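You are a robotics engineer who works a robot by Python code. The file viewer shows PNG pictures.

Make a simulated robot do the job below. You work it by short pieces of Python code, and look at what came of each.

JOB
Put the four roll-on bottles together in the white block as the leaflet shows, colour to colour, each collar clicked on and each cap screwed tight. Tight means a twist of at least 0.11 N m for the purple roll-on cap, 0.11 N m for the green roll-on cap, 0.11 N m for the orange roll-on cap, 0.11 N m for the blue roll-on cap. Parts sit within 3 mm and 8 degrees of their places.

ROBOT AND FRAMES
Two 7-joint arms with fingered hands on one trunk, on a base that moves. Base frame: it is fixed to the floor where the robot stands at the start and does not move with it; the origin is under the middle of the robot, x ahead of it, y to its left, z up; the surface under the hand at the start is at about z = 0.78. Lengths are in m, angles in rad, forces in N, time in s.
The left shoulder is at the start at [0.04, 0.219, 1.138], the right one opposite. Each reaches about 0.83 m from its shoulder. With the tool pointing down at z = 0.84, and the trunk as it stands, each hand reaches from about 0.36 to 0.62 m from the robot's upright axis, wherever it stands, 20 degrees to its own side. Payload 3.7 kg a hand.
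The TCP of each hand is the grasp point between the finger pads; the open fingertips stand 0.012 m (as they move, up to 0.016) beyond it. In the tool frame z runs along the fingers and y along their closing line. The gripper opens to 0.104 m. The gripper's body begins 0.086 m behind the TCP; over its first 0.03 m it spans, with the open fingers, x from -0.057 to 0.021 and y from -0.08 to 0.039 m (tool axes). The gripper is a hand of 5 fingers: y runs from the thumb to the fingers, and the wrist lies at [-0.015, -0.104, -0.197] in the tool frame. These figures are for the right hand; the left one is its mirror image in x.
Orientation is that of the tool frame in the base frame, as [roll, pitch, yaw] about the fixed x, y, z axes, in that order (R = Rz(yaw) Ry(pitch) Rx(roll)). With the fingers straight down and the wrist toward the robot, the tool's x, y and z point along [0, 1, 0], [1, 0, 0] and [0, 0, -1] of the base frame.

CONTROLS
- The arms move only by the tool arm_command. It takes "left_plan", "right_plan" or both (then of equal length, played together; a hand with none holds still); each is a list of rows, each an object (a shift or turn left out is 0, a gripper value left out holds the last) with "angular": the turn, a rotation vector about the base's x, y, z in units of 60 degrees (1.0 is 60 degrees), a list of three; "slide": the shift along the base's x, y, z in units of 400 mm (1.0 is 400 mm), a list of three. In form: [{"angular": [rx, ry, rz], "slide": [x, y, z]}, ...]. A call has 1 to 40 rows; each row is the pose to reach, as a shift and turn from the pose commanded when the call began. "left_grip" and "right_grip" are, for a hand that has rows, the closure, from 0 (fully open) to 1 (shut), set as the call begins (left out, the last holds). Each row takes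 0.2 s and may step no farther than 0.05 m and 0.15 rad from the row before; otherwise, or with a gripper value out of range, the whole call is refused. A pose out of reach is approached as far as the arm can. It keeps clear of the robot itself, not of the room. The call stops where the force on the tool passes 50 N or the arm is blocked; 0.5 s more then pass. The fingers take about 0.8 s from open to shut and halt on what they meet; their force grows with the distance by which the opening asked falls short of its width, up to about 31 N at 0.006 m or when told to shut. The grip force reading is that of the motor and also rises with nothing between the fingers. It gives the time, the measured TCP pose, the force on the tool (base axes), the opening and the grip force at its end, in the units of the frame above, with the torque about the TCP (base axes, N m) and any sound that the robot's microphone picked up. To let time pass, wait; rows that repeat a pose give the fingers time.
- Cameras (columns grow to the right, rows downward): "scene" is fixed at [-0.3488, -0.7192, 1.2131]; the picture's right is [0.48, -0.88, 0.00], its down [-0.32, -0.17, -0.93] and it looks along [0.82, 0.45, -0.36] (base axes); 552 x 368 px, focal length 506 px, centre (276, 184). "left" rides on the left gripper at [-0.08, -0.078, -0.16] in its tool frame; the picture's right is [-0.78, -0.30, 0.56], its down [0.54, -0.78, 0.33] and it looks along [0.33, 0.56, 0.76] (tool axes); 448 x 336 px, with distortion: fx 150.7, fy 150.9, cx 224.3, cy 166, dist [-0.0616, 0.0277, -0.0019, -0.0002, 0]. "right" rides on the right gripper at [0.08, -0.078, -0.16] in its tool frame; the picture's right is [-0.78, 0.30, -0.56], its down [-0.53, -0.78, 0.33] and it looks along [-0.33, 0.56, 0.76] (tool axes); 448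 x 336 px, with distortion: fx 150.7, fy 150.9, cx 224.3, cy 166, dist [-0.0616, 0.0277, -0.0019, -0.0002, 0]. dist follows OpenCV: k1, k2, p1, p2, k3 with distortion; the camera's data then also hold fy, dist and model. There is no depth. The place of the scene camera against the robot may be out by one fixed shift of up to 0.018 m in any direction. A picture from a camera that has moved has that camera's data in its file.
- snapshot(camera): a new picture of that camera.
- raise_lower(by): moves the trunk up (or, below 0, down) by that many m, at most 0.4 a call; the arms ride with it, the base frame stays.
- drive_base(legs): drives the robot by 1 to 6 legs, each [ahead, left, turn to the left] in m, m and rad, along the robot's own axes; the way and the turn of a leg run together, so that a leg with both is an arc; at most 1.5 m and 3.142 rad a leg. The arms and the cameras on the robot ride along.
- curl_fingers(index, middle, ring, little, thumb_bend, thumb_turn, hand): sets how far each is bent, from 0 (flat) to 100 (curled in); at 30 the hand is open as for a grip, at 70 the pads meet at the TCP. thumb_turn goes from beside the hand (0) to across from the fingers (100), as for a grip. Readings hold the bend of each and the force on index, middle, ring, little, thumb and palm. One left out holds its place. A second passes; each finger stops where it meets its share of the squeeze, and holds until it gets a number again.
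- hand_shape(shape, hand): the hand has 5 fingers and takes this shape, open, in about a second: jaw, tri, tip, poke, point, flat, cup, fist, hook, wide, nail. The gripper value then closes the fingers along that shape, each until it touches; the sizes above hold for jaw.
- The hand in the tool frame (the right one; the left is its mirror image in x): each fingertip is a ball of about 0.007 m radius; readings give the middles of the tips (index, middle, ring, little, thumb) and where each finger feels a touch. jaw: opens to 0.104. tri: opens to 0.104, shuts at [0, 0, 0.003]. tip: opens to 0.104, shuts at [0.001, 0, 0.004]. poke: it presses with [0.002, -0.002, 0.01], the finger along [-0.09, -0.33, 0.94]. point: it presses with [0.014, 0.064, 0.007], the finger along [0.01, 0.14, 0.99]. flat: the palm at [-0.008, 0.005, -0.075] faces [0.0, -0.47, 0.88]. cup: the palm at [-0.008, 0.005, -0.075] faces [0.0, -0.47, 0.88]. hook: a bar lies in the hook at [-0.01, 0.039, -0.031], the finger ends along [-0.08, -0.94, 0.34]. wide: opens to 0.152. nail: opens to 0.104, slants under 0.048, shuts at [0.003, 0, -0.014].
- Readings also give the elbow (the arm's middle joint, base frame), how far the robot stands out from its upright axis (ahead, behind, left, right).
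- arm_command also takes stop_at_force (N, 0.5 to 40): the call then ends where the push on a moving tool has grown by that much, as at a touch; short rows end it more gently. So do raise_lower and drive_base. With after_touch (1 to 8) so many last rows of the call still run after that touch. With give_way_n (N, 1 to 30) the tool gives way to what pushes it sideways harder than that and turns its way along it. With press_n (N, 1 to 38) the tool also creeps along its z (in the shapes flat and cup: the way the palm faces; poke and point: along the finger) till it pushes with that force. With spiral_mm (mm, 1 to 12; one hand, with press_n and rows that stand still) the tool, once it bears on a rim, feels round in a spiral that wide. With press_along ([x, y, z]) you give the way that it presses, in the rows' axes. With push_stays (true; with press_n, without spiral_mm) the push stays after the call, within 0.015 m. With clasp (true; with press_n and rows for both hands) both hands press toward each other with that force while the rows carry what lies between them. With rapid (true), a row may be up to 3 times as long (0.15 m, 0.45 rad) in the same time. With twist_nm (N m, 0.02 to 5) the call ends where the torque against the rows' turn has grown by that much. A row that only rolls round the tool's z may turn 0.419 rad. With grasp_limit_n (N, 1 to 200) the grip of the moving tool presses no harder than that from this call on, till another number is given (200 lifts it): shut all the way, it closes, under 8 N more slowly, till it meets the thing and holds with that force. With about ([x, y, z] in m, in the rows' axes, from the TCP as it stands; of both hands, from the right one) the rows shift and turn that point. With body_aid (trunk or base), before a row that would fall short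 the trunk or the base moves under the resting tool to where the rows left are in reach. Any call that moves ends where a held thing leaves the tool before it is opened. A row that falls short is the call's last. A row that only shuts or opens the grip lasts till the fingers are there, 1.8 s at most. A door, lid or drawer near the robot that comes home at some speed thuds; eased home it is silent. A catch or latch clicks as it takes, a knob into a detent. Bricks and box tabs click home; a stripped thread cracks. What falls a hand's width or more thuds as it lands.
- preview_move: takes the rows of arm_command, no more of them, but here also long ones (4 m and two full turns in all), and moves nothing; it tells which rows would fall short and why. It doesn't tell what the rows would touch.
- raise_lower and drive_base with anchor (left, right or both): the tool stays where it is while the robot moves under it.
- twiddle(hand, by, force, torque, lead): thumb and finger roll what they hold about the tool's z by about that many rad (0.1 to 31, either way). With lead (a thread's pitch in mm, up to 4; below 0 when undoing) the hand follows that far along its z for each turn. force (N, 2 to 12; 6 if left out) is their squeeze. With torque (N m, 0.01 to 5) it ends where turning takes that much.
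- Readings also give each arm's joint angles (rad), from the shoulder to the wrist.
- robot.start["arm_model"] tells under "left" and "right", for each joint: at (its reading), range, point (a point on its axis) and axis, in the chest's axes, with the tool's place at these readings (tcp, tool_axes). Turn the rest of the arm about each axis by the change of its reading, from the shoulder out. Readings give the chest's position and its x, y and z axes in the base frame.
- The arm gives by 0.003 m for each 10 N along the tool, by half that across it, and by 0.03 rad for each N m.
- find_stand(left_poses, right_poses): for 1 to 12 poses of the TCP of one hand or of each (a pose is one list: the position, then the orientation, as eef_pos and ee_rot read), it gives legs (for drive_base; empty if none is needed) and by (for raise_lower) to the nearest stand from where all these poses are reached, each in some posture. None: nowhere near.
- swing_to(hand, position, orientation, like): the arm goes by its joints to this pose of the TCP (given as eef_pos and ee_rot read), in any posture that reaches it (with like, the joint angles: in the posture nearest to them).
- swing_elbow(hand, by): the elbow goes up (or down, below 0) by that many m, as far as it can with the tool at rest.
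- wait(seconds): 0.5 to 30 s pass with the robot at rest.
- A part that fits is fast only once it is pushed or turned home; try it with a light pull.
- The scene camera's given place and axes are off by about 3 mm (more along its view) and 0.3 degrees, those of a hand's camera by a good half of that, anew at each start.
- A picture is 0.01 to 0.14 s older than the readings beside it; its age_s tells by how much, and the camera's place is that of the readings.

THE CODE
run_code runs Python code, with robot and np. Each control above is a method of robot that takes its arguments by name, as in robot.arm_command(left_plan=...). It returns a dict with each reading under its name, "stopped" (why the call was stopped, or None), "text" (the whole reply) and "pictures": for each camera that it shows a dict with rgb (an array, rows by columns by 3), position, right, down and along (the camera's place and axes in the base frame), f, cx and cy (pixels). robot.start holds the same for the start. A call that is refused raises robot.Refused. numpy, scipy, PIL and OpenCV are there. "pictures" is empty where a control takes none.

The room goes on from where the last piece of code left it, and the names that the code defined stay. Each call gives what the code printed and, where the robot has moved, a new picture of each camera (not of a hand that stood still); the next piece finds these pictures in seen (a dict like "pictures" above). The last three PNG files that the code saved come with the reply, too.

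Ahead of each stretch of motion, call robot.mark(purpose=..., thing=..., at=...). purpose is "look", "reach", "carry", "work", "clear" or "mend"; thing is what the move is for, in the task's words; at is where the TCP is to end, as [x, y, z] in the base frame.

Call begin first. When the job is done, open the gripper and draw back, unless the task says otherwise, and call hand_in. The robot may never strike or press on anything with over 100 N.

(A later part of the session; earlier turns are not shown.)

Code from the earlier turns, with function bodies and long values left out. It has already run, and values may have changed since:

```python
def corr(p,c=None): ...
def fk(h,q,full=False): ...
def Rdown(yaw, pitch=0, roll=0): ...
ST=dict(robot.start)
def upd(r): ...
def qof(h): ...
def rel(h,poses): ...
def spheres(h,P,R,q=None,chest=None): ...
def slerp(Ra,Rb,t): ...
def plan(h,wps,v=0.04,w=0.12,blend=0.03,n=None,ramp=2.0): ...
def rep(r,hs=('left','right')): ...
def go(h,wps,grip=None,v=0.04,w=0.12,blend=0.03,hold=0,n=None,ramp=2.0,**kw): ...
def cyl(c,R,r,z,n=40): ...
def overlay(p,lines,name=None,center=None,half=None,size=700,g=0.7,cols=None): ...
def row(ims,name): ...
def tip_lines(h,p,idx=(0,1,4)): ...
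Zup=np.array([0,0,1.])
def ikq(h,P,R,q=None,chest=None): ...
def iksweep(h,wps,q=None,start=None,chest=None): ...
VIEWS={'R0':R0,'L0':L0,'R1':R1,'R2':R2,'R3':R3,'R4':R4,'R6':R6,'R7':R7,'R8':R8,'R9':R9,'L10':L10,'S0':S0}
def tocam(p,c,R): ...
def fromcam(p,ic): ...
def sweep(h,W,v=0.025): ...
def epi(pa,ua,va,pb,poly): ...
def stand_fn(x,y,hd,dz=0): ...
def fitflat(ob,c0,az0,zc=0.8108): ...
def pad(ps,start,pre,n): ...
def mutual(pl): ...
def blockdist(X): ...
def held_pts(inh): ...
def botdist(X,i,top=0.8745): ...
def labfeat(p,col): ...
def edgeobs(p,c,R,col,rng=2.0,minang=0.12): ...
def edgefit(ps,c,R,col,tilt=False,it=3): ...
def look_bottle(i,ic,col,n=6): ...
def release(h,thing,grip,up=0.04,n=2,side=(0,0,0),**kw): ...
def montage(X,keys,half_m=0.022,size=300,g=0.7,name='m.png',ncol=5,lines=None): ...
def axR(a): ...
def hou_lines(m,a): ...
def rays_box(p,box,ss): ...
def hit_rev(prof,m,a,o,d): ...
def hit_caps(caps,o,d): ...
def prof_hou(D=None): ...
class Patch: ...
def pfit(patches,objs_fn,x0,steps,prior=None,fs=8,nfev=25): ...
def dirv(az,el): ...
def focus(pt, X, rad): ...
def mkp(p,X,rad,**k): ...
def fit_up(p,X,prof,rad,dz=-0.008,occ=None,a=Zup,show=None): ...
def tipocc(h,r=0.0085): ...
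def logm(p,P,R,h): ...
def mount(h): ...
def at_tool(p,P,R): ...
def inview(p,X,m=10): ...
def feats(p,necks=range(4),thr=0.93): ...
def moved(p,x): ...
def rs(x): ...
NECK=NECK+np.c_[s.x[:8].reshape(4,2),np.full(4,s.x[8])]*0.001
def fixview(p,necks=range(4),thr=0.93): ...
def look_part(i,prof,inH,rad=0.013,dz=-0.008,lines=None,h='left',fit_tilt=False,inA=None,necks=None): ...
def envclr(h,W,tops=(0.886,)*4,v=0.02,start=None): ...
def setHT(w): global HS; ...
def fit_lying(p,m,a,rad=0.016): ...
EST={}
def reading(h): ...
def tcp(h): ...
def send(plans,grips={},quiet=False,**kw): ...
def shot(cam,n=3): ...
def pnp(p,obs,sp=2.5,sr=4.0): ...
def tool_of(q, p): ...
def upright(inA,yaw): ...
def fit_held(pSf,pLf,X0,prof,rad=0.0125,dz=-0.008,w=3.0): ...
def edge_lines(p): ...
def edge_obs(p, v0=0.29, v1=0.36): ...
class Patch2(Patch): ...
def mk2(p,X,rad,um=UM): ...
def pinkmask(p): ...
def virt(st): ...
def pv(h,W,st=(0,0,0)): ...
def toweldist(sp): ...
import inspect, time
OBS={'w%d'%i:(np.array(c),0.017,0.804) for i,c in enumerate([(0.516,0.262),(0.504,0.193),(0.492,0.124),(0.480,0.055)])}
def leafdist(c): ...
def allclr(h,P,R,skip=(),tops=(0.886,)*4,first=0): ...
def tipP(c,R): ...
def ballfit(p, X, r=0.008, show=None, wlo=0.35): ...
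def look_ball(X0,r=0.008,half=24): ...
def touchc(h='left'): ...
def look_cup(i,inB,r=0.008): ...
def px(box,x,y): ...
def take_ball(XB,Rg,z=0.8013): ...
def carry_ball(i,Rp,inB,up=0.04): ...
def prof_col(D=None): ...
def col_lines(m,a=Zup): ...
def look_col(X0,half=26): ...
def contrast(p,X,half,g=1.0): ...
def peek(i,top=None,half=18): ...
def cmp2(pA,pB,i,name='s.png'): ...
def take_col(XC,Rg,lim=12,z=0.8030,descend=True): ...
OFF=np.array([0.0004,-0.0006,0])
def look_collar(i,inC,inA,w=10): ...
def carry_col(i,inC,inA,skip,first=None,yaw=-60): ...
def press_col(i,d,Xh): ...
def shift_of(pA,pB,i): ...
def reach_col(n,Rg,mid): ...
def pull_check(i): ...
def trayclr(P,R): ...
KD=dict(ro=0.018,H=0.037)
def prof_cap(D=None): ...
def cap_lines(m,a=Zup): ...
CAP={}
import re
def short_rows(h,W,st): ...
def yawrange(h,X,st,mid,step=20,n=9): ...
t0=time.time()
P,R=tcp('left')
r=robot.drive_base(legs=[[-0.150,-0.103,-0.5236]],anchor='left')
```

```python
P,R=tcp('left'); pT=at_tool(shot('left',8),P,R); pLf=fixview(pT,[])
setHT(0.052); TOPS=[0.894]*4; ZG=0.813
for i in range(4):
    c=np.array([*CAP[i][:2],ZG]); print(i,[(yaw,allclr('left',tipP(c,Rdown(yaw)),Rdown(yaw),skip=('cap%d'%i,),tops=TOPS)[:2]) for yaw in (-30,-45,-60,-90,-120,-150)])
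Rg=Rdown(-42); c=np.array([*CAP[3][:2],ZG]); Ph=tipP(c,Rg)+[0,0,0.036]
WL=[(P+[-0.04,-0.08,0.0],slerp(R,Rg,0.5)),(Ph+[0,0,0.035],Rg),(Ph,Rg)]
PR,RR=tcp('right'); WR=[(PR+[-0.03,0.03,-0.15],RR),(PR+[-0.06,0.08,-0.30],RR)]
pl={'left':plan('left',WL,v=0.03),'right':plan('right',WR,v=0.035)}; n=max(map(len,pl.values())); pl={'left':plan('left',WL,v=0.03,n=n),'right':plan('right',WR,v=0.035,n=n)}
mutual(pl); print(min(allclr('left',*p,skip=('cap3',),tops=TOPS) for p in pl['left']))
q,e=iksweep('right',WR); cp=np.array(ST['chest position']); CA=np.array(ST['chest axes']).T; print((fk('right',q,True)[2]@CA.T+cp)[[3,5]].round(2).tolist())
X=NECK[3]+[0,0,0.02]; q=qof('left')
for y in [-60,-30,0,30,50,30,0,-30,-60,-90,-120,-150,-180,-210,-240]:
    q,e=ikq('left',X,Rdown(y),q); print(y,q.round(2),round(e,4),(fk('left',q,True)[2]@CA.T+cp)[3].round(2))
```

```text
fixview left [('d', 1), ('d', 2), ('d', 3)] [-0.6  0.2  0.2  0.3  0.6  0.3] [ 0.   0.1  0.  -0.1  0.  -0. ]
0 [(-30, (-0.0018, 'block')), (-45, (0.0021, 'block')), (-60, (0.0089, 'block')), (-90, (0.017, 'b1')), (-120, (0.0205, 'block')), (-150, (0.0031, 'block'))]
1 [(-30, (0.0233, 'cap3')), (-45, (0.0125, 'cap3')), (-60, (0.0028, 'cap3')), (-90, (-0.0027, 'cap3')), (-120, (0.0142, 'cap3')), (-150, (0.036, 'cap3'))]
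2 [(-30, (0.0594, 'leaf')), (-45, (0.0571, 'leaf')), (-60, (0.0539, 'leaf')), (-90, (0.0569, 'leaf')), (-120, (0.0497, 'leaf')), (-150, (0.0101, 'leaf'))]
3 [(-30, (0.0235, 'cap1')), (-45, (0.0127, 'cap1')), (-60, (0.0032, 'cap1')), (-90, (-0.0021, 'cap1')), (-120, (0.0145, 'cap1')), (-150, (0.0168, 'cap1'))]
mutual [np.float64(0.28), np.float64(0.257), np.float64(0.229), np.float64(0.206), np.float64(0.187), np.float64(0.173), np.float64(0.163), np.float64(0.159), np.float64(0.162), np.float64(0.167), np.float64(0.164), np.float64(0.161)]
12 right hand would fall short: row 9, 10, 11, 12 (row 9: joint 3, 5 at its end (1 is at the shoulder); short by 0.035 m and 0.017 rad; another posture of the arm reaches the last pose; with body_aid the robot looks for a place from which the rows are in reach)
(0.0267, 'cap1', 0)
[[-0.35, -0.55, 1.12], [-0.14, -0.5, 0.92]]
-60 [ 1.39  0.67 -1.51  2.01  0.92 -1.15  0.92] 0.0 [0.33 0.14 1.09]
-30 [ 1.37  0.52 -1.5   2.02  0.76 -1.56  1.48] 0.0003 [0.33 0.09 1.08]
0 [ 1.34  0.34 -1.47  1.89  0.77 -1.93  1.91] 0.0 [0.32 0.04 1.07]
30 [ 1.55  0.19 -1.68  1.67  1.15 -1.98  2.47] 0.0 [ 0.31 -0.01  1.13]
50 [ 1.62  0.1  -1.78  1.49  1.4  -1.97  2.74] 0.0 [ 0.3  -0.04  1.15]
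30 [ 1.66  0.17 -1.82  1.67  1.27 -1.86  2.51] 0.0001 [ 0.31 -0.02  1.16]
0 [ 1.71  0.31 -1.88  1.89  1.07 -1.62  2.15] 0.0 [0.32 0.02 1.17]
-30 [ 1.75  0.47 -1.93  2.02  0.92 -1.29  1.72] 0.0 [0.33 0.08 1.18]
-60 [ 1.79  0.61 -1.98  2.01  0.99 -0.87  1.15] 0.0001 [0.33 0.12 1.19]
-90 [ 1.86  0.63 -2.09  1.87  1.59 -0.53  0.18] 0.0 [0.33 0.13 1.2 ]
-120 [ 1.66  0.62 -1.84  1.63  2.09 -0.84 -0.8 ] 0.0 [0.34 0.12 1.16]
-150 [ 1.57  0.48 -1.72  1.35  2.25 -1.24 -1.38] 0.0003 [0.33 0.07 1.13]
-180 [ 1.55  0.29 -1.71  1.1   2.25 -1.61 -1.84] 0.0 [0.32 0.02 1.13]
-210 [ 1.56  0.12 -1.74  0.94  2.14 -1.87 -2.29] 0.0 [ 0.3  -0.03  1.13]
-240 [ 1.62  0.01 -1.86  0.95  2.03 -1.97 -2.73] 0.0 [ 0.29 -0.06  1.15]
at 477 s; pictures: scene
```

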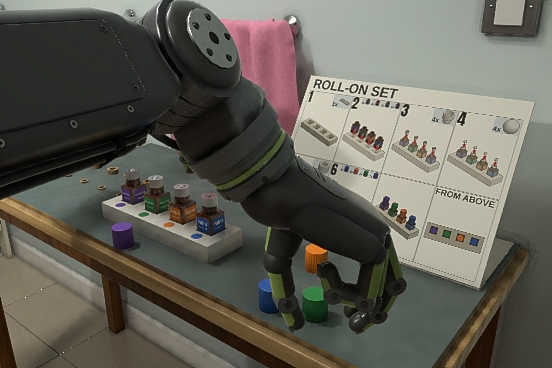

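```python
def armpts(h,q): return fk(h,q,True)[2]@CA.T+cp
def seen_box(h,q,P,R):
    pts=armpts(h,q); pS=VIEWS['S5']; S=[(pts[1]*(1-t)+pts[3]*t,0.075) for t in np.linspace(0,1,5)]+[(pts[3]*(1-t)+pts[5]*t,0.06) for t in np.linspace(0,1,6)]+spheres(h,P,R)
    o=np.array(corr(pS)['position']); w=9
    for X in [NECK[0]+[0,0,0.06],NECK[0],NECK[3],NECK[3]+[0,0,0.06]]+[CAP[i]-[0,0,0.02] for i in range(4)]:
        d=(X-o)/np.linalg.norm(X-o)
        for c,r in S: t=max(0,(c-o)@d); w=min(w,np.linalg.norm(c-o-t*d)-r)
    return round(w,3)
for tgt,yaw,pit,ro in (((-0.06,-0.57,0.70),-55,0,0),((-0.03,-0.58,0.72),-30,0,0),((-0.03,-0.55,0.72),0,0,0),((-0.03,-0.62,0.72),-55,40,0),((0.0,-0.60,0.74),-20,40,0),((-0.03,-0.62,0.72),-55,0,30),((-0.03,-0.55,0.72),-30,20,30),((-0.05,-0.68,0.72),-55,60,0),((-0.1,-0.68,0.70),-55,30,0)):
    WR=[(np.array(tgt),Rdown(yaw,pit,ro))]; q,e=iksweep('right',WR); print(tgt,yaw,pit,ro,pv('right',WR)[:75],q.round(2),round(e,3),armpts('right',q)[3].round(2),seen_box('right',q,*WR[0]))
print([(j['at'],j['range']) for j in robot.start['arm_model']['right']['joints']] if 'joints' in robot.start['arm_model']['right'] else robot.start['arm_model']['right'])
```

```text
(-0.06, -0.57, 0.7) -55 0 0 right hand would fall short: row 1 (row 1: joint 5 at its end (1 is at the  [ 1.68  1.5  -2.54  2.11 -2.83  0.82 -1.4 ] 0.037 [-0.33 -0.56  1.12] 0.03
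(-0.03, -0.58, 0.72) -30 0 0 right hand would fall short: row 1 (row 1: joint 5 at its end (1 is at the  [ 1.73  1.57 -2.54  2.04 -2.83  0.48 -1.84] 0.01 [-0.35 -0.55  1.12] 0.04
(-0.03, -0.55, 0.72) 0 0 0 every row is in reach [ 0.6   1.57 -1.42  1.97 -2.11  0.19 -2.97] 0.001 [-0.35 -0.55  1.12] 0.044
(-0.03, -0.62, 0.72) -55 40 0 right hand would fall short: row 1 (row 1: joint 5 at its end (1 is at the  [ 2.24  2.54 -2.54  2.09 -2.83  0.29 -2.52] 0.123 [-0.46 -0.34  0.96] 0.132
(0.0, -0.6, 0.74) -20 40 0 right hand would fall short: row 1 (row 1: joint 3, 5 at its end (1 is at t [ 1.94  2.1  -2.54  1.99 -2.83 -0.17 -2.4 ] 0.092 [-0.46 -0.45  1.07] 0.113
(-0.03, -0.62, 0.72) -55 0 30 right hand would fall short: row 1 (row 1: joint 3, 5 at its end (1 is at t [ 1.73  1.68 -2.54  1.81 -2.83  0.07 -1.31] 0.023 [-0.37 -0.54  1.11] 0.07
(-0.03, -0.55, 0.72) -30 20 30 right hand would fall short: row 1 (row 1: joint 3, 5 at its end (1 is at t [ 1.31  1.51 -2.54  1.85 -1.57 -0.69 -2.86] 0.027 [-0.33 -0.56  1.11] 0.046
(-0.05, -0.68, 0.72) -55 60 0 right hand would fall short: row 1 (row 1: joint 2, 3, 5 at its end (1 is a [ 2.35  2.54 -2.54  1.78 -2.83 -0.17 -2.6 ] 0.141 [-0.44 -0.35  0.94] 0.15
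(-0.1, -0.68, 0.7) -55 30 0 right hand would fall short: row 1 (row 1: joint 2, 3 at its end (1 is at t [ 2.27  2.54 -2.54  1.93 -2.83  0.29 -2.53] 0.071 [-0.45 -0.34  0.96] 0.15
{'at': [1.87972, 0.65747, -1.5036, 2.05896, -1.87047, 1.57115, -1.7483], 'range': [[-1.15192, 2.96706], [-0.40143, 2.56563], [-2.56563, 2.56563], [0.03491, 2.51327], [-2.86234, 2.86234], [-2.00713, 2.00713], [-3.00197, 3.00197]], 'point': [[0.038, -0.1518, 0.0005], [0.038, -0.2203, 0.0004], [0.1097, -0.2785, 0.0234], [0.2882, -0.3984, 0.082], [0.32, -0.3096, 0.0988], [0.3481, -0.1137, 0.1204], [0.3813, -0.1136, 0.0765]], 'axis': [[0.0, -1.0, -0.001], [0.3056, 0.001, -0.9521], [0.7537, -0.6114, 0.2413], [-0.344, -0.0541, 0.9374], [0.1411, 0.984, 0.1086], [-0.7853, 0.178, -0.5929], [0.6027, 0.0012, -0.7979]], 'slides': [False, False, False, False, False, False, False], 'tcp': [0.4528, -0.0984, -0.0767], 'tool_axes': [[0.0005, 1.0, 0.0019], [1.0, -0.0005, 0.0012], [0.0012, 0.0019, -1.0]]}
at 477 s; pictures: scene
```

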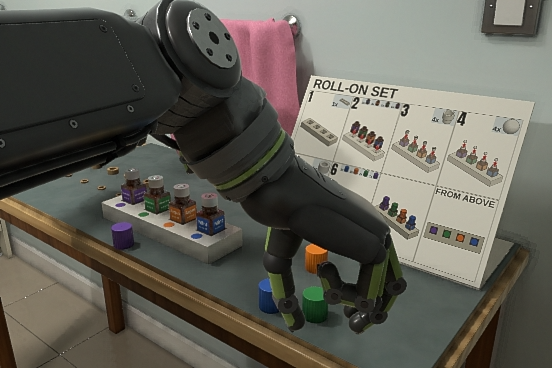

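```python
WR=[(np.array([-0.04,-0.55,0.715]),Rdown(0))]
Rg=Rdown(-36); c=np.array([*CAP[3][:2],ZG]); Ph=tipP(c,Rg)+[0,0,0.036]; P,R=tcp('left')
WL=[(P+[-0.04,-0.08,0.0],slerp(R,Rg,0.5)),(Ph+[0,0,0.035],Rg),(Ph,Rg)]
n=14; pl={'left':plan('left',WL,v=0.03,n=n),'right':plan('right',WR,v=0.035,n=n)}
mutual(pl)
t=robot.preview_move(left_plan=rel('left',pl['left']),right_plan=rel('right',pl['right']))['text'].split('\n')[0]
def look_cap(X0,half=30):
    P,R=tcp('left'); pT=at_tool(shot('left',8),P,R); pt=mkp(pT,X0-[0,0,0.012],0.027,color=True)
    y,e=pfit([pt],lambda x,_:[(prof_cap(),np.array([x[0],x[1],X0[2]]),Zup)],X0[:2],[0.0006]*2,nfev=15); X=np.array([y[0],y[1],X0[2]])
    print('cap',X.round(4),'moved',((X-X0)*1000).round(1),'res',round(e,1),'in tool',(R.T@(X-P)*1000).round(1))
    pS=shot('scene',6)
    row([overlay(pT,cap_lines(X)+tip_lines('left',pT,(0,4)),center=X-[0,0,0.01],half=half,size=600,g=0.55),overlay(pS,cap_lines(X)+tip_lines('left',pS,(0,4)),center=X-[0,0,0.01],half=half+4,size=600,g=0.7)],'l.png'); return X
if t.startswith('every'):
    robot.mark(purpose='reach',thing='blue roll-on cap',at=tipP(c,Rg).tolist())
    pl={h:ps+[ps[-1]] for h,ps in pl.items()}
    r=send(pl,{'left':0.5}); XK=look_cap(CAP[3])
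```

```text
mutual [np.float64(0.282), np.float64(0.263), np.float64(0.241), np.float64(0.222), np.float64(0.207), np.float64(0.195), np.float64(0.187), np.float64(0.181), np.float64(0.178), np.float64(0.177), np.float64(0.179), np.float64(0.181), np.float64(0.186), np.float64(0.188)]
14 every row is in reach
  est left [ 0.1964 -0.4291  0.8527] reading-commanded [-2.  -0.2  0.3]
  est right [-0.0398 -0.5503  0.7147] reading-commanded [ 0.7 -0.9 -1.1]
t 480.9 stopped: None
  left pos [0.195, -0.4292, 0.8529] rot [3.139, -0.003, 0.947] F [0.4, -0.3, 0.3] T [-0.04, 0.05, 0.0] w 0.051 gf 0.0 ff [0.0, 0.0, 0.1, 0.1, 0.1, 0.0] q [1.35, -0.12, -1.62, 1.47, 0.71, -1.49, 1.54]
  right pos [-0.0393, -0.5509, 0.7139] rot [3.139, -0.004, 1.566] F [-0.4, 0.3, 0.2] T [0.02, -0.01, -0.01] w 0.0333 gf 0.0 ff [0.0, 0.0, 0.0, 0.0, 0.0, 0.1] q [0.54, 1.58, -1.4, 1.97, -2.13, 0.15, -2.96]
  > left joints allow a turn about the tool's z of: [2.269, -0.698]
  > right joints allow a turn about the tool's z of: [0.0, 0.0]
cap [ 0.1977 -0.4302  0.828 ] moved [ 0.7 -1.2  0. ] res 3.8 in tool [-0.2  1.7 24.7]
[(209, 167, 10.0), (238, 257, 8.823529411764707)]
at 481 s; pictures: scene, right, left, l.png
```

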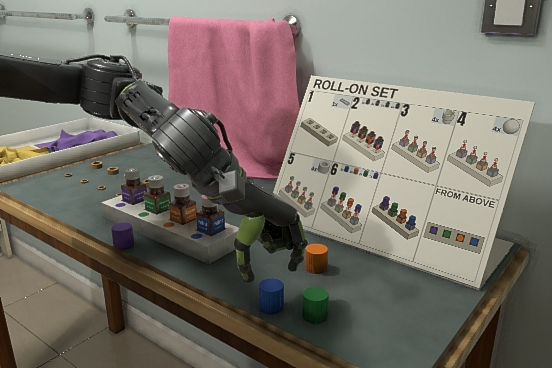

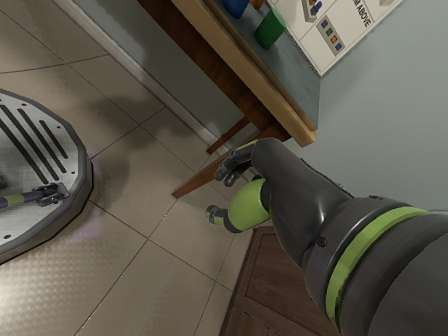

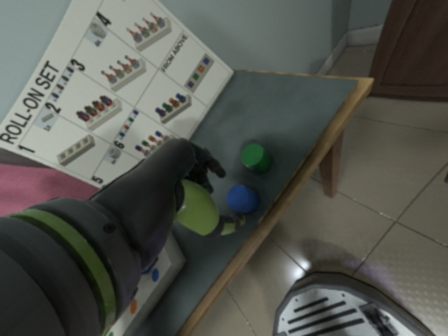

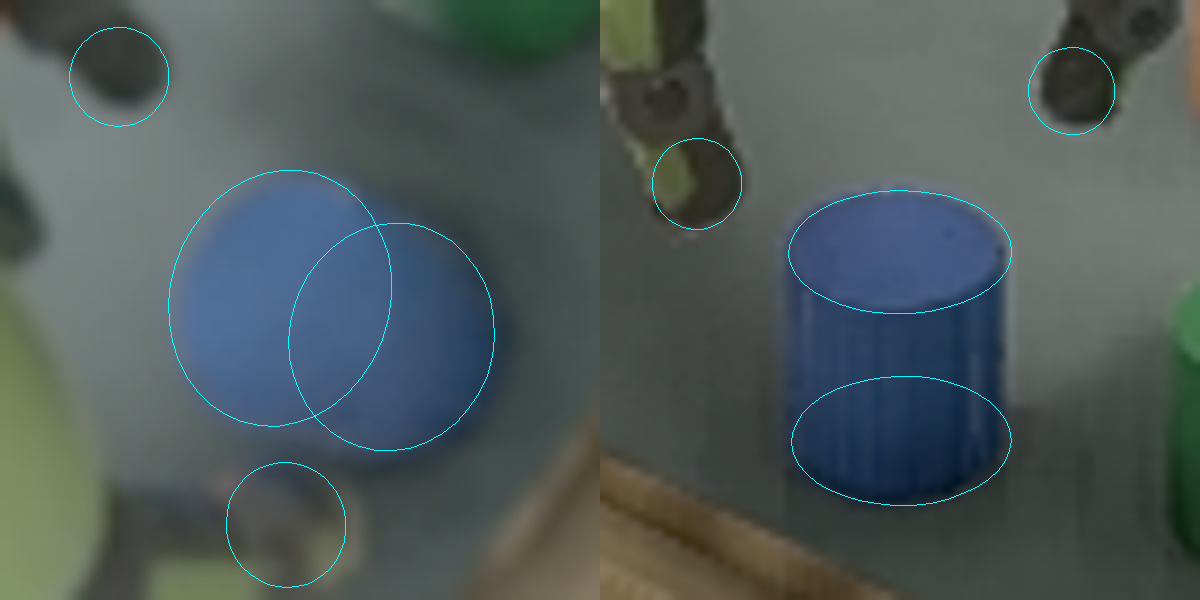

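```python
def take_cap(XK,Rg,lim=10):
    Pg=np.array([XK[0],XK[1],ZG])-Rg@[-0.0002,-0.0006,0.0036]
    r=go('left',[(Pg+[0,0,0.026],Rg),(Pg,Rg)],v=0.012,ramp=1.0,blend=0.004,hold=1)
    X=look_cap(XK); P,R=tcp('left'); t=R.T@(X-[0,0,0.015]-P); print('pinch point in tool',(t*1000).round(1))
    if np.abs(t[:2]).max()>0.005: print('not centred'); return None
    if abs(t[0]+0.0003)>0.0018:
        Pg=P+R@[(t[0]+0.0003)*0.8,(t[1]+0.0003)*0.7,0]; Pg[2]=P[2]; send({'left':[(Pg,R)]*2}); X=look_cap(X); P,R=tcp('left'); t=R.T@(X-[0,0,0.015]-P); print('pinch point in tool',(t*1000).round(1))
        if abs(t[0]+0.0003)>0.002: print('not centred'); return None
    send({'left':[(P,R)]*5},{'left':1.0},grasp_limit_n=lim); X=look_cap(X); P,R=tcp('left'); print(ST['left_fingertips']); return R.T@(X-P),R.T@Zup
g=take_cap(XK,Rg)
```

```text
est left [ 0.1979 -0.43    0.817 ] reading-commanded [-1.4  1.4  1.2]
t 482.6 stopped: None
  left pos [0.1969, -0.429, 0.8178] rot [3.139, -0.003, 0.947] F [0.0, -0.3, -1.2] T [-0.01, -0.04, 0.0] w 0.051 gf 0.1 ff [0.0, 0.0, 0.1, 0.0, 0.1, 0.0] q [1.27, -0.13, -1.64, 1.42, 0.63, -1.45, 1.53]
  > left joints allow a turn about the tool's z of: [2.269, -0.698]
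cap [ 0.1926 -0.4311  0.828 ] moved [-5.1 -0.9  0. ] res 5.3 in tool [ -4.   -3.6 -11. ]
[(200, 165, 10.0), (236, 259, 8.823529411764707)]
pinch point in tool [-4.  -3.6  4. ]
  est left [ 0.1939 -0.4308  0.8165] reading-commanded [-1.5  0.9 -2.1]
t 483.1 stopped: None
  left pos [0.1927, -0.4301, 0.8149] rot [3.141, -0.002, 0.942] F [-0.6, -0.1, 0.1] T [0.05, 0.0, -0.02] w 0.051 gf 0.0 ff [0.0, 0.0, 0.0, 0.0, 0.0, 0.0] q [1.27, -0.14, -1.64, 1.42, 0.63, -1.45, 1.53]
  > left joints allow a turn about the tool's z of: [2.269, -0.698]
cap [ 0.1883 -0.4322  0.828 ] moved [-4.3 -1.1  0. ] res 5.3 in tool [ -4.4  -3.7 -11.5]
[(200, 165, 10.0), (236, 261, 8.823529411764707)]
pinch point in tool [-4.4 -3.7  3.5]
not centred
at 483 s; pictures: scene, left, l.png
```

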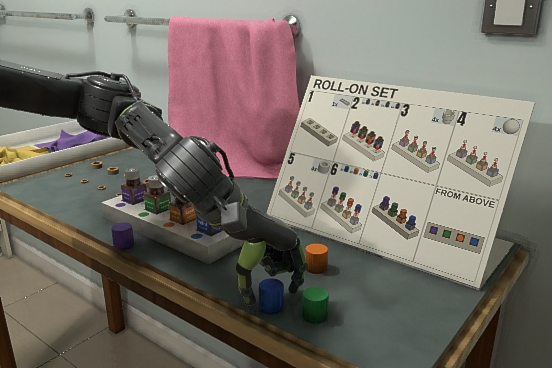

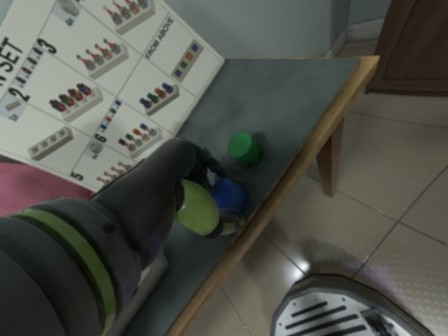

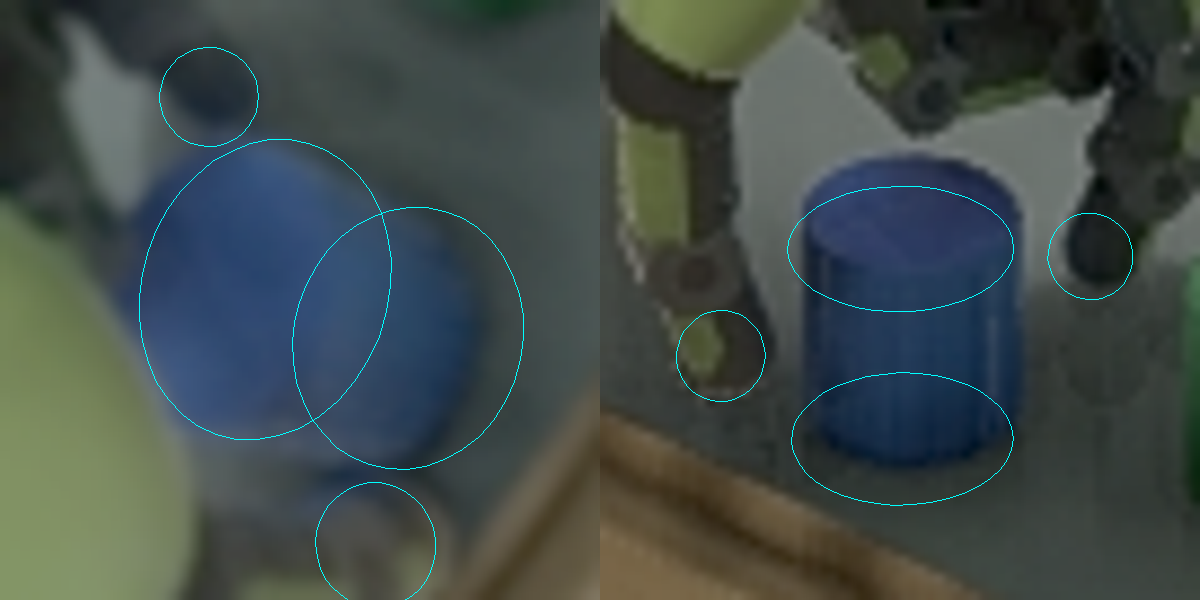

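```python
Pg=np.array([0.1975,-0.4296,ZG])-Rg@[-0.0002,-0.0006,0.0036]
r=send({'left':[(Pg,Rg)]*2})
r=send({'left':[tcp('left')]*5},{'left':1.0},grasp_limit_n=10)
def chroma(p,i):
    a=p['rgb'].astype(float)+4; R_,G_,B_=a[...,0],a[...,1],a[...,2]; s=a.mean(2)
    m=[((R_+B_)/2-G_)/s/0.30,(G_-(R_+B_)/2)/s/0.45,(R_-B_)/s/0.9,(B_-R_)/s/0.6][i]
    q=dict(p); q['rgb']=np.repeat(np.clip(m,0,1)[...,None]*255,3,2); return q
P,R=tcp('left'); pT=at_tool(shot('left',8),P,R); pS=shot('scene',8); X=np.array([0.197,-0.429,0.828])
L=cap_lines(X)
row([overlay(pT,L+tip_lines('left',pT,(0,4)),center=X-[0,0,0.015],half=30,size=450,g=0.55),overlay(chroma(pT,3),L,center=X-[0,0,0.015],half=30,size=450,g=1),overlay(pS,L+tip_lines('left',pS,(0,4)),center=X-[0,0,0.015],half=30,size=450,g=0.7),overlay(chroma(pS,3),L,center=X-[0,0,0.015],half=30,size=450,g=1)],'l.png'); print(ST['left_fingertips'])
```

```text
est left [ 0.198  -0.4299  0.8165] reading-commanded [-0.7 -0.4 -0.5]
t 483.7 stopped: None
  left pos [0.1974, -0.4302, 0.8161] rot [3.14, -0.003, 0.945] F [0.8, 0.2, -0.4] T [-0.01, 0.0, 0.0] w 0.051 gf 0.1 ff [0.0, 0.0, 0.0, 0.0, 0.1, 0.1] q [1.27, -0.13, -1.64, 1.41, 0.63, -1.44, 1.52]
  > left joints allow a turn about the tool's z of: [2.269, -0.698]
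  est left [ 0.1979 -0.4299  0.8165] reading-commanded [-0.8 -0.4 -0.3]
t 486.1 stopped: None
  left pos [0.1972, -0.4303, 0.8162] rot [3.14, -0.003, 0.945] F [-0.09, 0.04, 0.2] T [-0.03, 0.02, 0.0] w 0.0309 gf 10.5 ff [8.8, 0.1, 0.1, 0.1, 8.5, 0.1] q [1.27, -0.13, -1.64, 1.42, 0.63, -1.44, 1.52]
  > left_touch: [[-0.0005, 0.0178, 0.0043], -, -, -, [-0.0011, -0.0166, 0.0029]]
  > left joints allow a turn about the tool's z of: [2.269, -0.698]
[(198, 165, 7.5), (198, 165, 7.5), (241, 264, 7.5), (241, 264, 7.5)]
[[-0.0008, 0.0229, 0.0038], [0.0087, -0.003, -0.0576], [0.025, -0.006, -0.0636], [0.0358, -0.0072, -0.0691], [0.0003, -0.0229, 0.0033]]
at 486 s; pictures: scene, left, l.png
```

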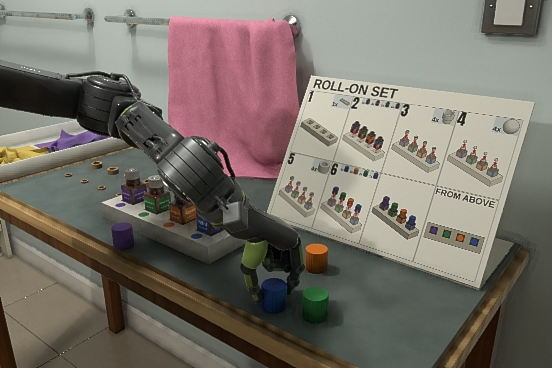

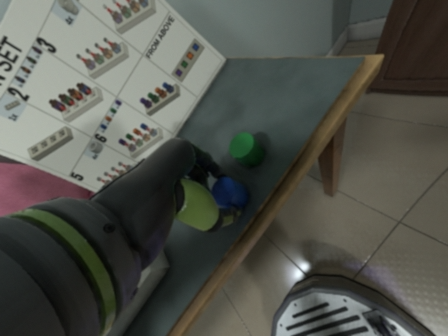

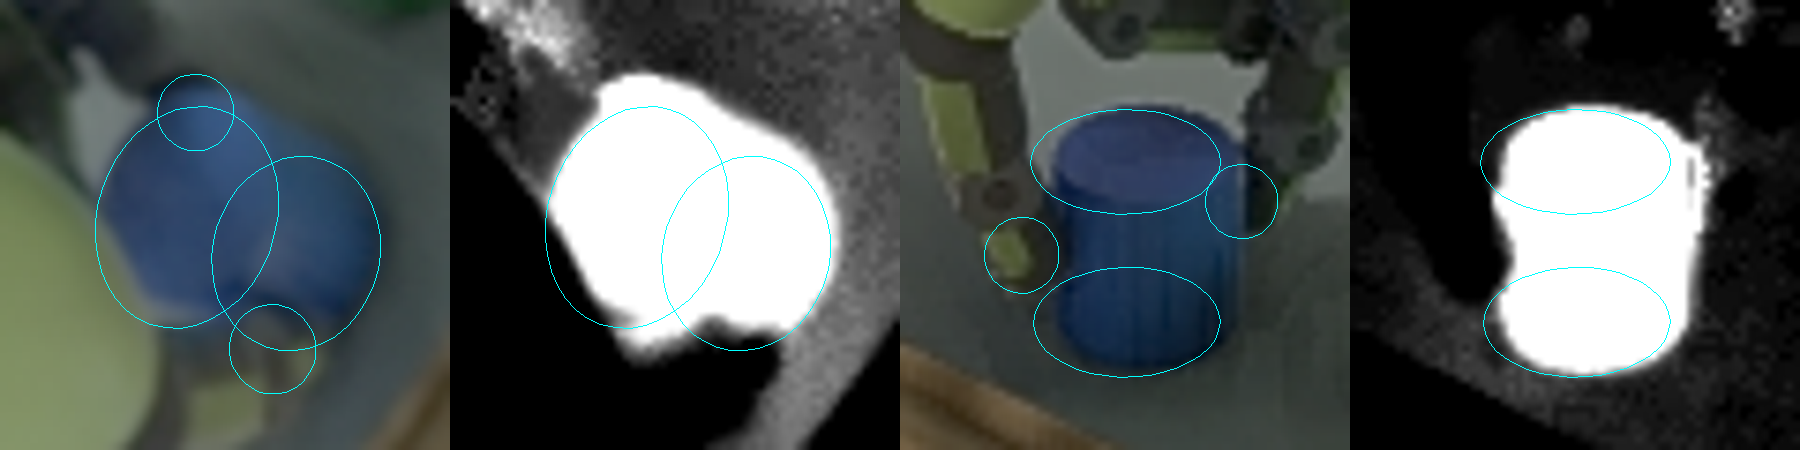

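```python
CT=[NECK[i]+[0,0,0.0155] for i in range(4)]
def look_capon(i,inK,inA,extra=None):
    pS=shot('scene',8); pL=shot('left',8); P,R=tcp('left'); pT=at_tool(pL,P,R)
    pSf=fixview(pS,[],0.9); pLf=fixview(pT,[])
    X0=P+R@inK; c0,Rc=fromcam(pLf,tocam(pT,X0,np.eye(3))); a0=R@inA
    print('cap rim - collar top: by arm',((X0-a0*0.036-CT[i])*1000).round(1),'by hand camera',((c0-a0*0.036-CT[i])*1000).round(1),'tilt',np.degrees(a0[:2]).round(1))
    L=cap_lines(c0,a0)+[cyl(CT[i]+OFF,np.eye(3),0.0138,0),cyl(NECK[i]+OFF,np.eye(3),0.0138,0)]; cs=[(0,255,255)]*2+[(255,255,0)]*2; ctr=(c0+NECK[i])/2-[0,0,0.004]
    A=overlay(pSf,L,center=ctr,half=25,size=750,g=0.6,cols=cs); B=overlay(pLf,L,center=ctr,half=30,size=750,g=0.5,cols=cs); row([A,B],'s.png')
    row([overlay(pSf,[],center=ctr,half=25,size=750,g=0.6),overlay(pLf,[],center=ctr,half=30,size=750,g=0.5)],'l.png')
    look_capon.v=(pSf,pLf); look_capon.b=(A.info['box'],B.info['box']); return c0,a0
def carry_cap(i,inK,inA,yaw,first):
    P,R=tcp('left'); Rp=upright(inA,yaw); Pp=CT[i]+OFF+[0,0,0.036+0.004]-Rp@inK; Pa=Pp+[0,0,0.011]
    W=first(P,R,Pp,Rp)+[(Pp+[0,0,0.018],Rp),(Pa,Rp)]
    setHT(0.036); ps=plan('left',W,v=0.03,w=0.13,blend=0.015)+[(Pp+[0,0,z],Rp) for z in (0.007,0.003,0.0,0.0)]
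    w=min(allclr('left',*p,skip=('cap%d'%i,'b%d'%i),tops=TOPS) for p in ps)
    def capclr(P,R):
        b=P+R@(inK-inA*0.036); ds=[np.hypot(max(0,np.linalg.norm((b-NECK[k])[:2])-0.018-0.028),max(0,b[2]-TOPS[k])) for k in range(4) if k!=i]
        ds+=[np.hypot(max(0,np.linalg.norm(b[:2]-c)-0.018-r),max(0,b[2]-top)) for n,(c,r,top) in OBS.items() if n!='cap%d'%i]; return min(ds+[blockdist(b)-0.018])
    t=robot.preview_move(left_plan=rel('left',ps))['text'].split('\n')[0]; wc=min(capclr(*p) for p in ps); print(len(ps),w,round(wc,3),t)
    print('rim over last rows',[((p[0]+p[1]@(inK-inA*0.036)-CT[i])*1000).round(0).tolist() for p in ps[-11:]])
    if 'every' not in t or w[0]<0.004 or wc<0.006: return None,None
    robot.mark(purpose='carry',thing=CN[i]+' roll-on cap',at=(Pp-[0,0,0.02]).tolist())
    send({'left':ps}); return look_capon(i,inK,inA)
CN=['purple','green','orange','blue']
inK=np.array([-0.0008,0.0005,-0.0116]); inA=tcp('left')[1].T@Zup
c0,a0=carry_cap(3,inK,inA,30,lambda P,R,Pp,Rp:[(P+[0,0.005,0.05],R),(Pp+[-0.04,-0.065,0.018],slerp(R,Rp,0.75))])
```

```text
17 (0.0225, 'cap1', 1) 0.027 every row is in reach
rim over last rows [[-63.0, -104.0, -1.0], [-53.0, -87.0, 9.0], [-42.0, -70.0, 19.0], [-28.0, -46.0, 22.0], [-12.0, -21.0, 22.0], [-1.0, -3.0, 21.0], [0.0, -1.0, 15.0], [0.0, -1.0, 11.0], [0.0, -1.0, 7.0], [0.0, -1.0, 4.0], [0.0, -1.0, 4.0]]
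  est left [ 0.306  -0.2475  0.9179] reading-commanded [-0.8 -1.2 -0.6]
t 489.6 stopped: None
  left pos [0.3054, -0.2484, 0.9175] rot [3.14, 0.001, 2.092] F [-0.3, -1.0, -0.1] T [-0.03, 0.02, -0.02] w 0.0307 gf 9.9 ff [8.7, 0.0, 0.0, 0.1, 8.6, 0.1] q [1.76, 0.16, -1.85, 1.68, 1.36, -1.83, 2.52]
  > left_touch: [[-0.0001, 0.0187, 0.0042], -, -, -, [-0.0012, -0.0171, 0.003]]
  > left joints allow a turn about the tool's z of: [5.061, -0.698]
fixview scene [('d', 0), ('d', 1), ('d', 2), ('d', 3)] [-0.   0.1 -0.  -0.   0.2  0.2] [-0.   0.1  0.2 -0.  -0.1 -0.  -0.   0. ]
fixview left [('d', 3)] [ 0.7 -0.9 -0.4 -1.  -0.6 -0.3] [ 0.1 -0.1]
cap rim - collar top: by arm [ 0.2 -1.   3.8] by hand camera [ 1.  -2.   3.4] tilt [-0.  0.]
[(184, 166, 15.0), (204, 166, 12.5)]
[(184, 166, 15.0), (204, 166, 12.5)]
at 490 s; pictures: scene, left, s.png, l.png
```

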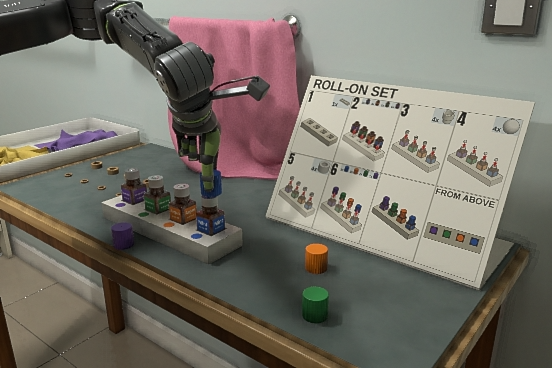

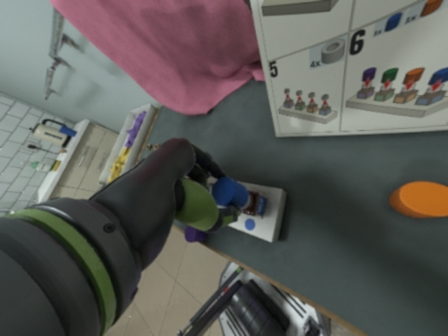

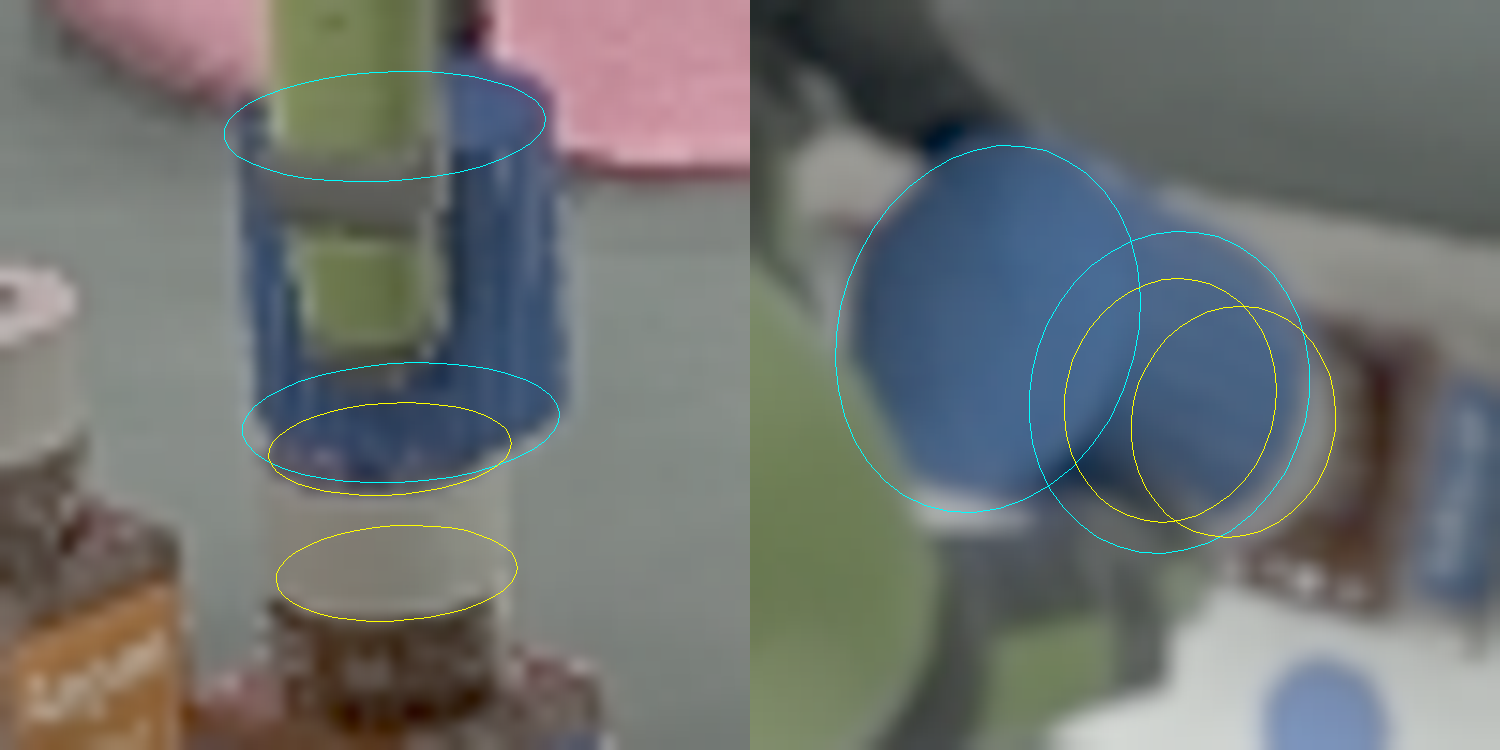

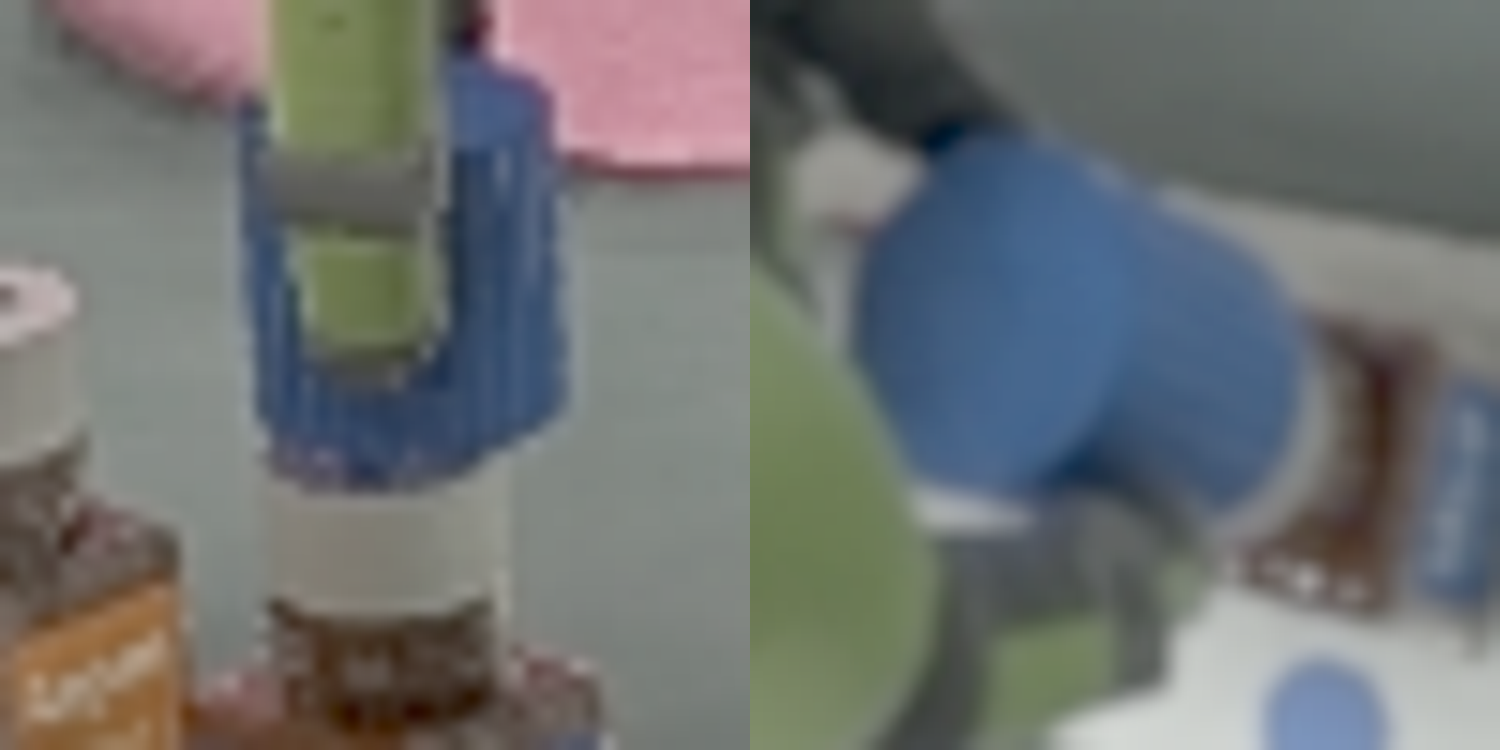

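```python
P1,R=tcp('left'); d=np.array([-0.0021,0.0021,-0.003]); inK=inK+R.T@np.array([0.0012,-0.0008,0.0016])
robot.mark(purpose='carry',thing='blue roll-on cap',at=(P1+d-[0,0,0.018]).tolist())
r=send({'left':[(P1+d*0.6,R),(P1+d,R)]})
c0,a0=look_capon(3,inK,inA)
```

```text
est left [ 0.3041 -0.2456  0.9149] reading-commanded [ 0.9 -0.8  0.2]
t 490.4 stopped: None
  left pos [0.3048, -0.2462, 0.9151] rot [3.14, 0.001, 2.092] F [-0.7, 0.4, 0.3] T [0.01, -0.01, -0.01] w 0.0307 gf 9.9 ff [8.7, 0.0, 0.0, 0.1, 8.5, 0.0] q [1.75, 0.16, -1.86, 1.69, 1.35, -1.83, 2.52]
  > left_touch: [[0.0002, 0.0179, 0.0041], -, -, -, [-0.0001, -0.0173, 0.002]]
  > left joints allow a turn about the tool's z of: [5.061, -0.698]
fixview scene [('d', 0), ('d', 1), ('d', 2), ('d', 3)] [-0.   0.1 -0.  -0.1  0.2  0.2] [-0.1  0.   0.1 -0.  -0.  -0.  -0.   0. ]
fixview left [('d', 3)] [ 0.5 -1.2 -0.5 -1.2 -0.5 -0.2] [ 0.1 -0. ]
cap rim - collar top: by arm [-0.5  0.2  2.5] by hand camera [ 0.1 -1.2  1.9] tilt [-0.  0.]
[(184, 167, 15.0), (204, 165, 12.5)]
[(184, 167, 15.0), (204, 165, 12.5)]
at 490 s; pictures: scene, left, s.png, l.png
```

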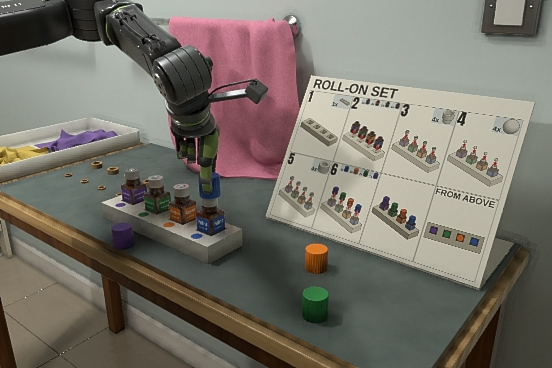

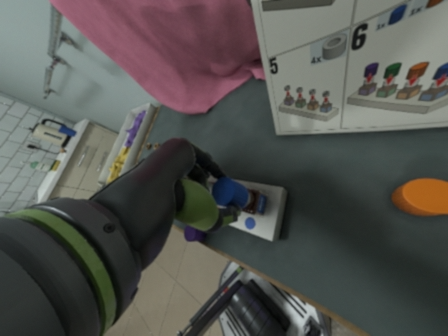

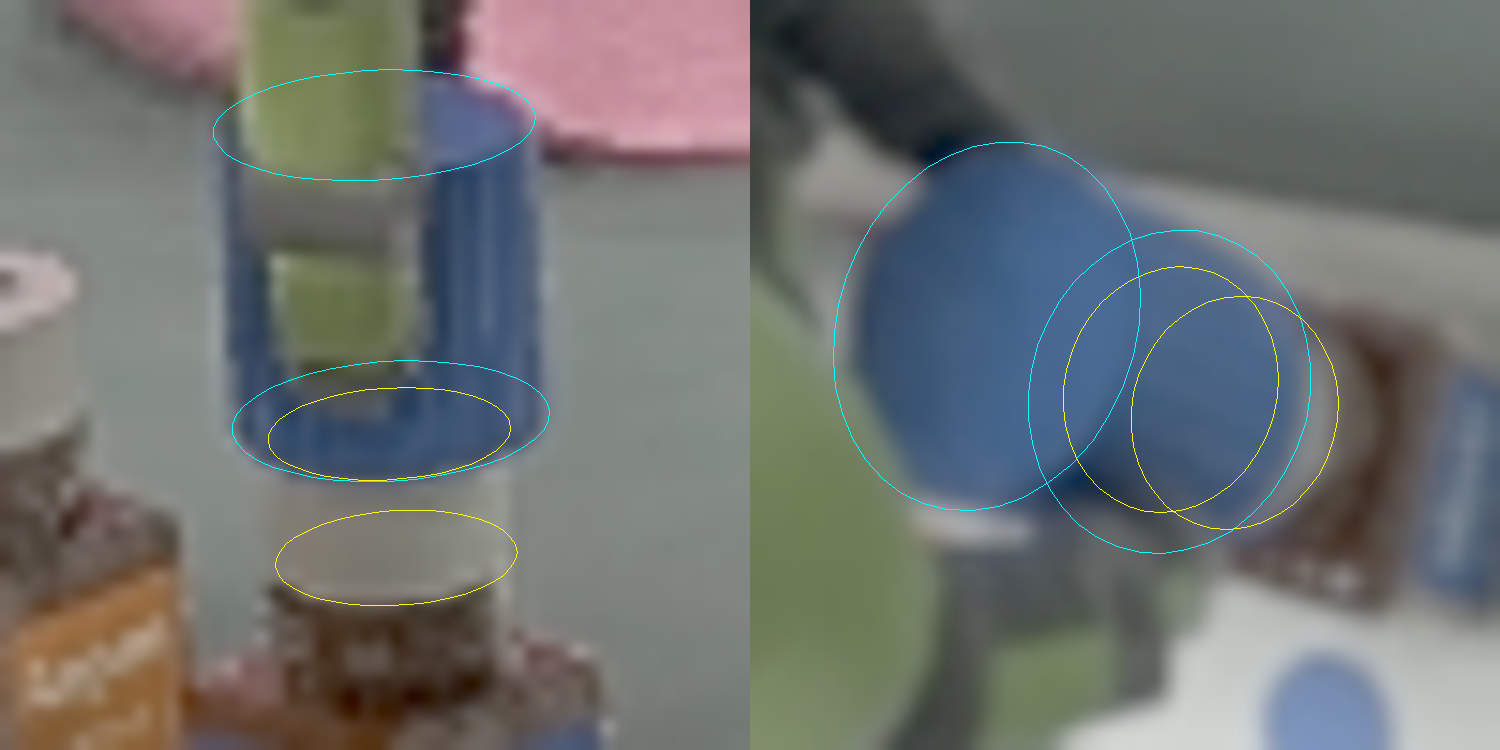

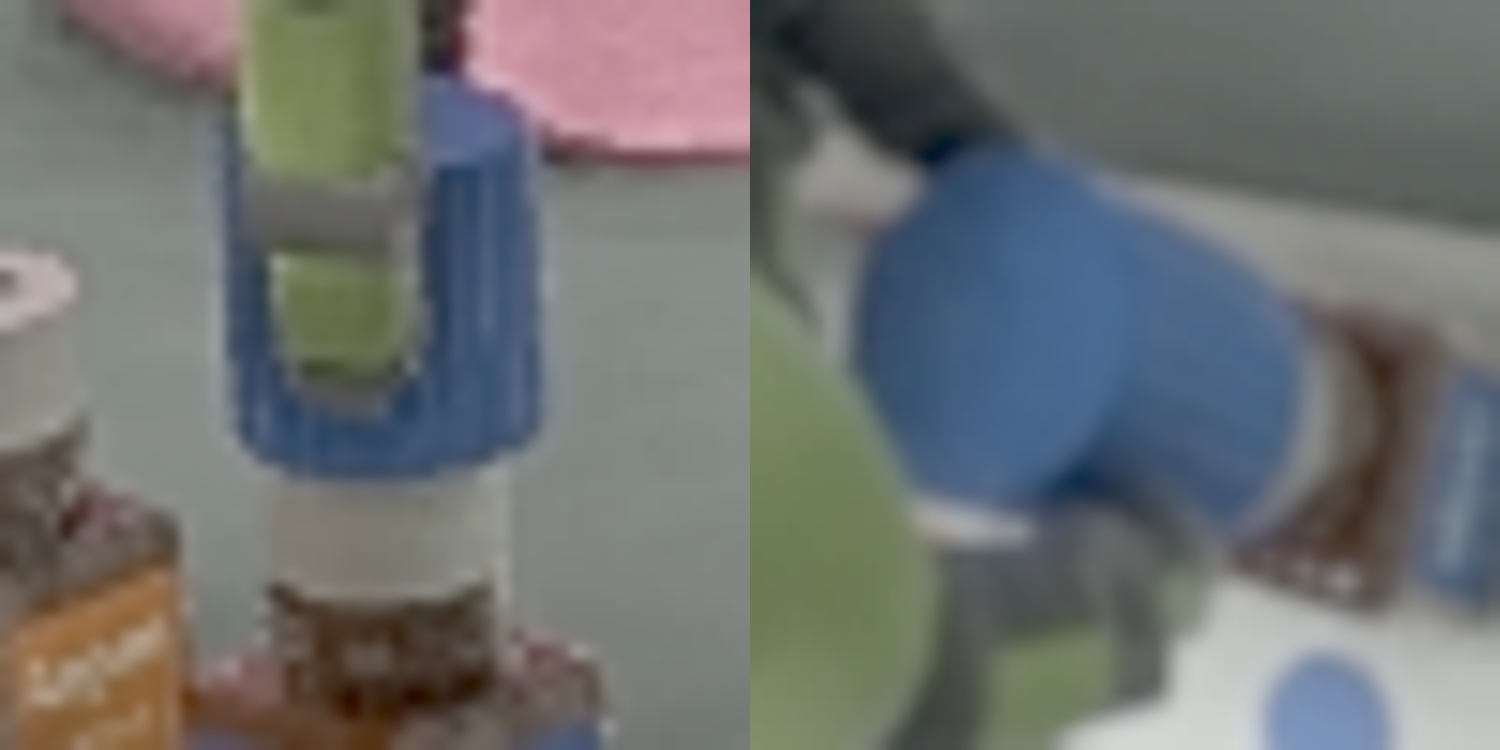

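```python
P1,R=tcp('left'); Pm0=reading('left')[0]
r=go('left',[(P1+[-0.0002,0.0003,-0.028],R)],v=0.005,ramp=1.0,stop_at_force=3.5)
print('travel',((reading('left')[0]-Pm0)*1000).round(1))
c0,a0=look_capon(3,inK,inA)
```

```text
est left [ 0.304  -0.2454  0.8903] reading-commanded [ 0.5 -0.4 -0.1]
t 492.5 stopped: stopped in row 7 (left hand): the force on the tool changed by as much as was asked; the commanded pose now lies on the row's line, as far along as the tool got
  left pos [0.3044, -0.2457, 0.8903] rot [3.139, 0.001, 2.092] F [0.0, -0.7, 2.0] T [0.0, -0.04, 0.01] w 0.0306 gf 9.8 ff [9.0, 0.0, 0.1, 0.1, 9.0, 0.1] q [1.73, 0.15, -1.9, 1.69, 1.33, -1.79, 2.55]
  > left_touch: [[-0.0016, 0.0176, 0.0039], -, -, -, [-0.0012, -0.0175, 0.0032]]
  > left joints allow a turn about the tool's z of: [1.92, -0.698]
  > stopped in row 7 (left hand): the force on the tool changed by as much as was asked; the commanded pose now lies on the row's line, as far along as the tool got
travel [ -0.4   0.5 -24.8]
fixview scene [('d', 0), ('d', 1), ('d', 2), ('d', 3)] [-0.   0.1 -0.  -0.1  0.2  0.2] [-0.1  0.   0.1 -0.  -0.  -0.  -0.   0. ]
fixview left [('d', 3)] [ 0.9  0.  -0.   0.  -0.7 -0.4] [ 0.  -0.1]
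cap rim - collar top: by arm [ -0.5   0.3 -22.1] by hand camera [  0.5   0.3 -22.1] tilt [-0.1  0. ]
[(184, 173, 15.0), (200, 163, 12.5)]
[(184, 173, 15.0), (200, 163, 12.5)]
at 493 s; pictures: scene, left, s.png, l.png
```

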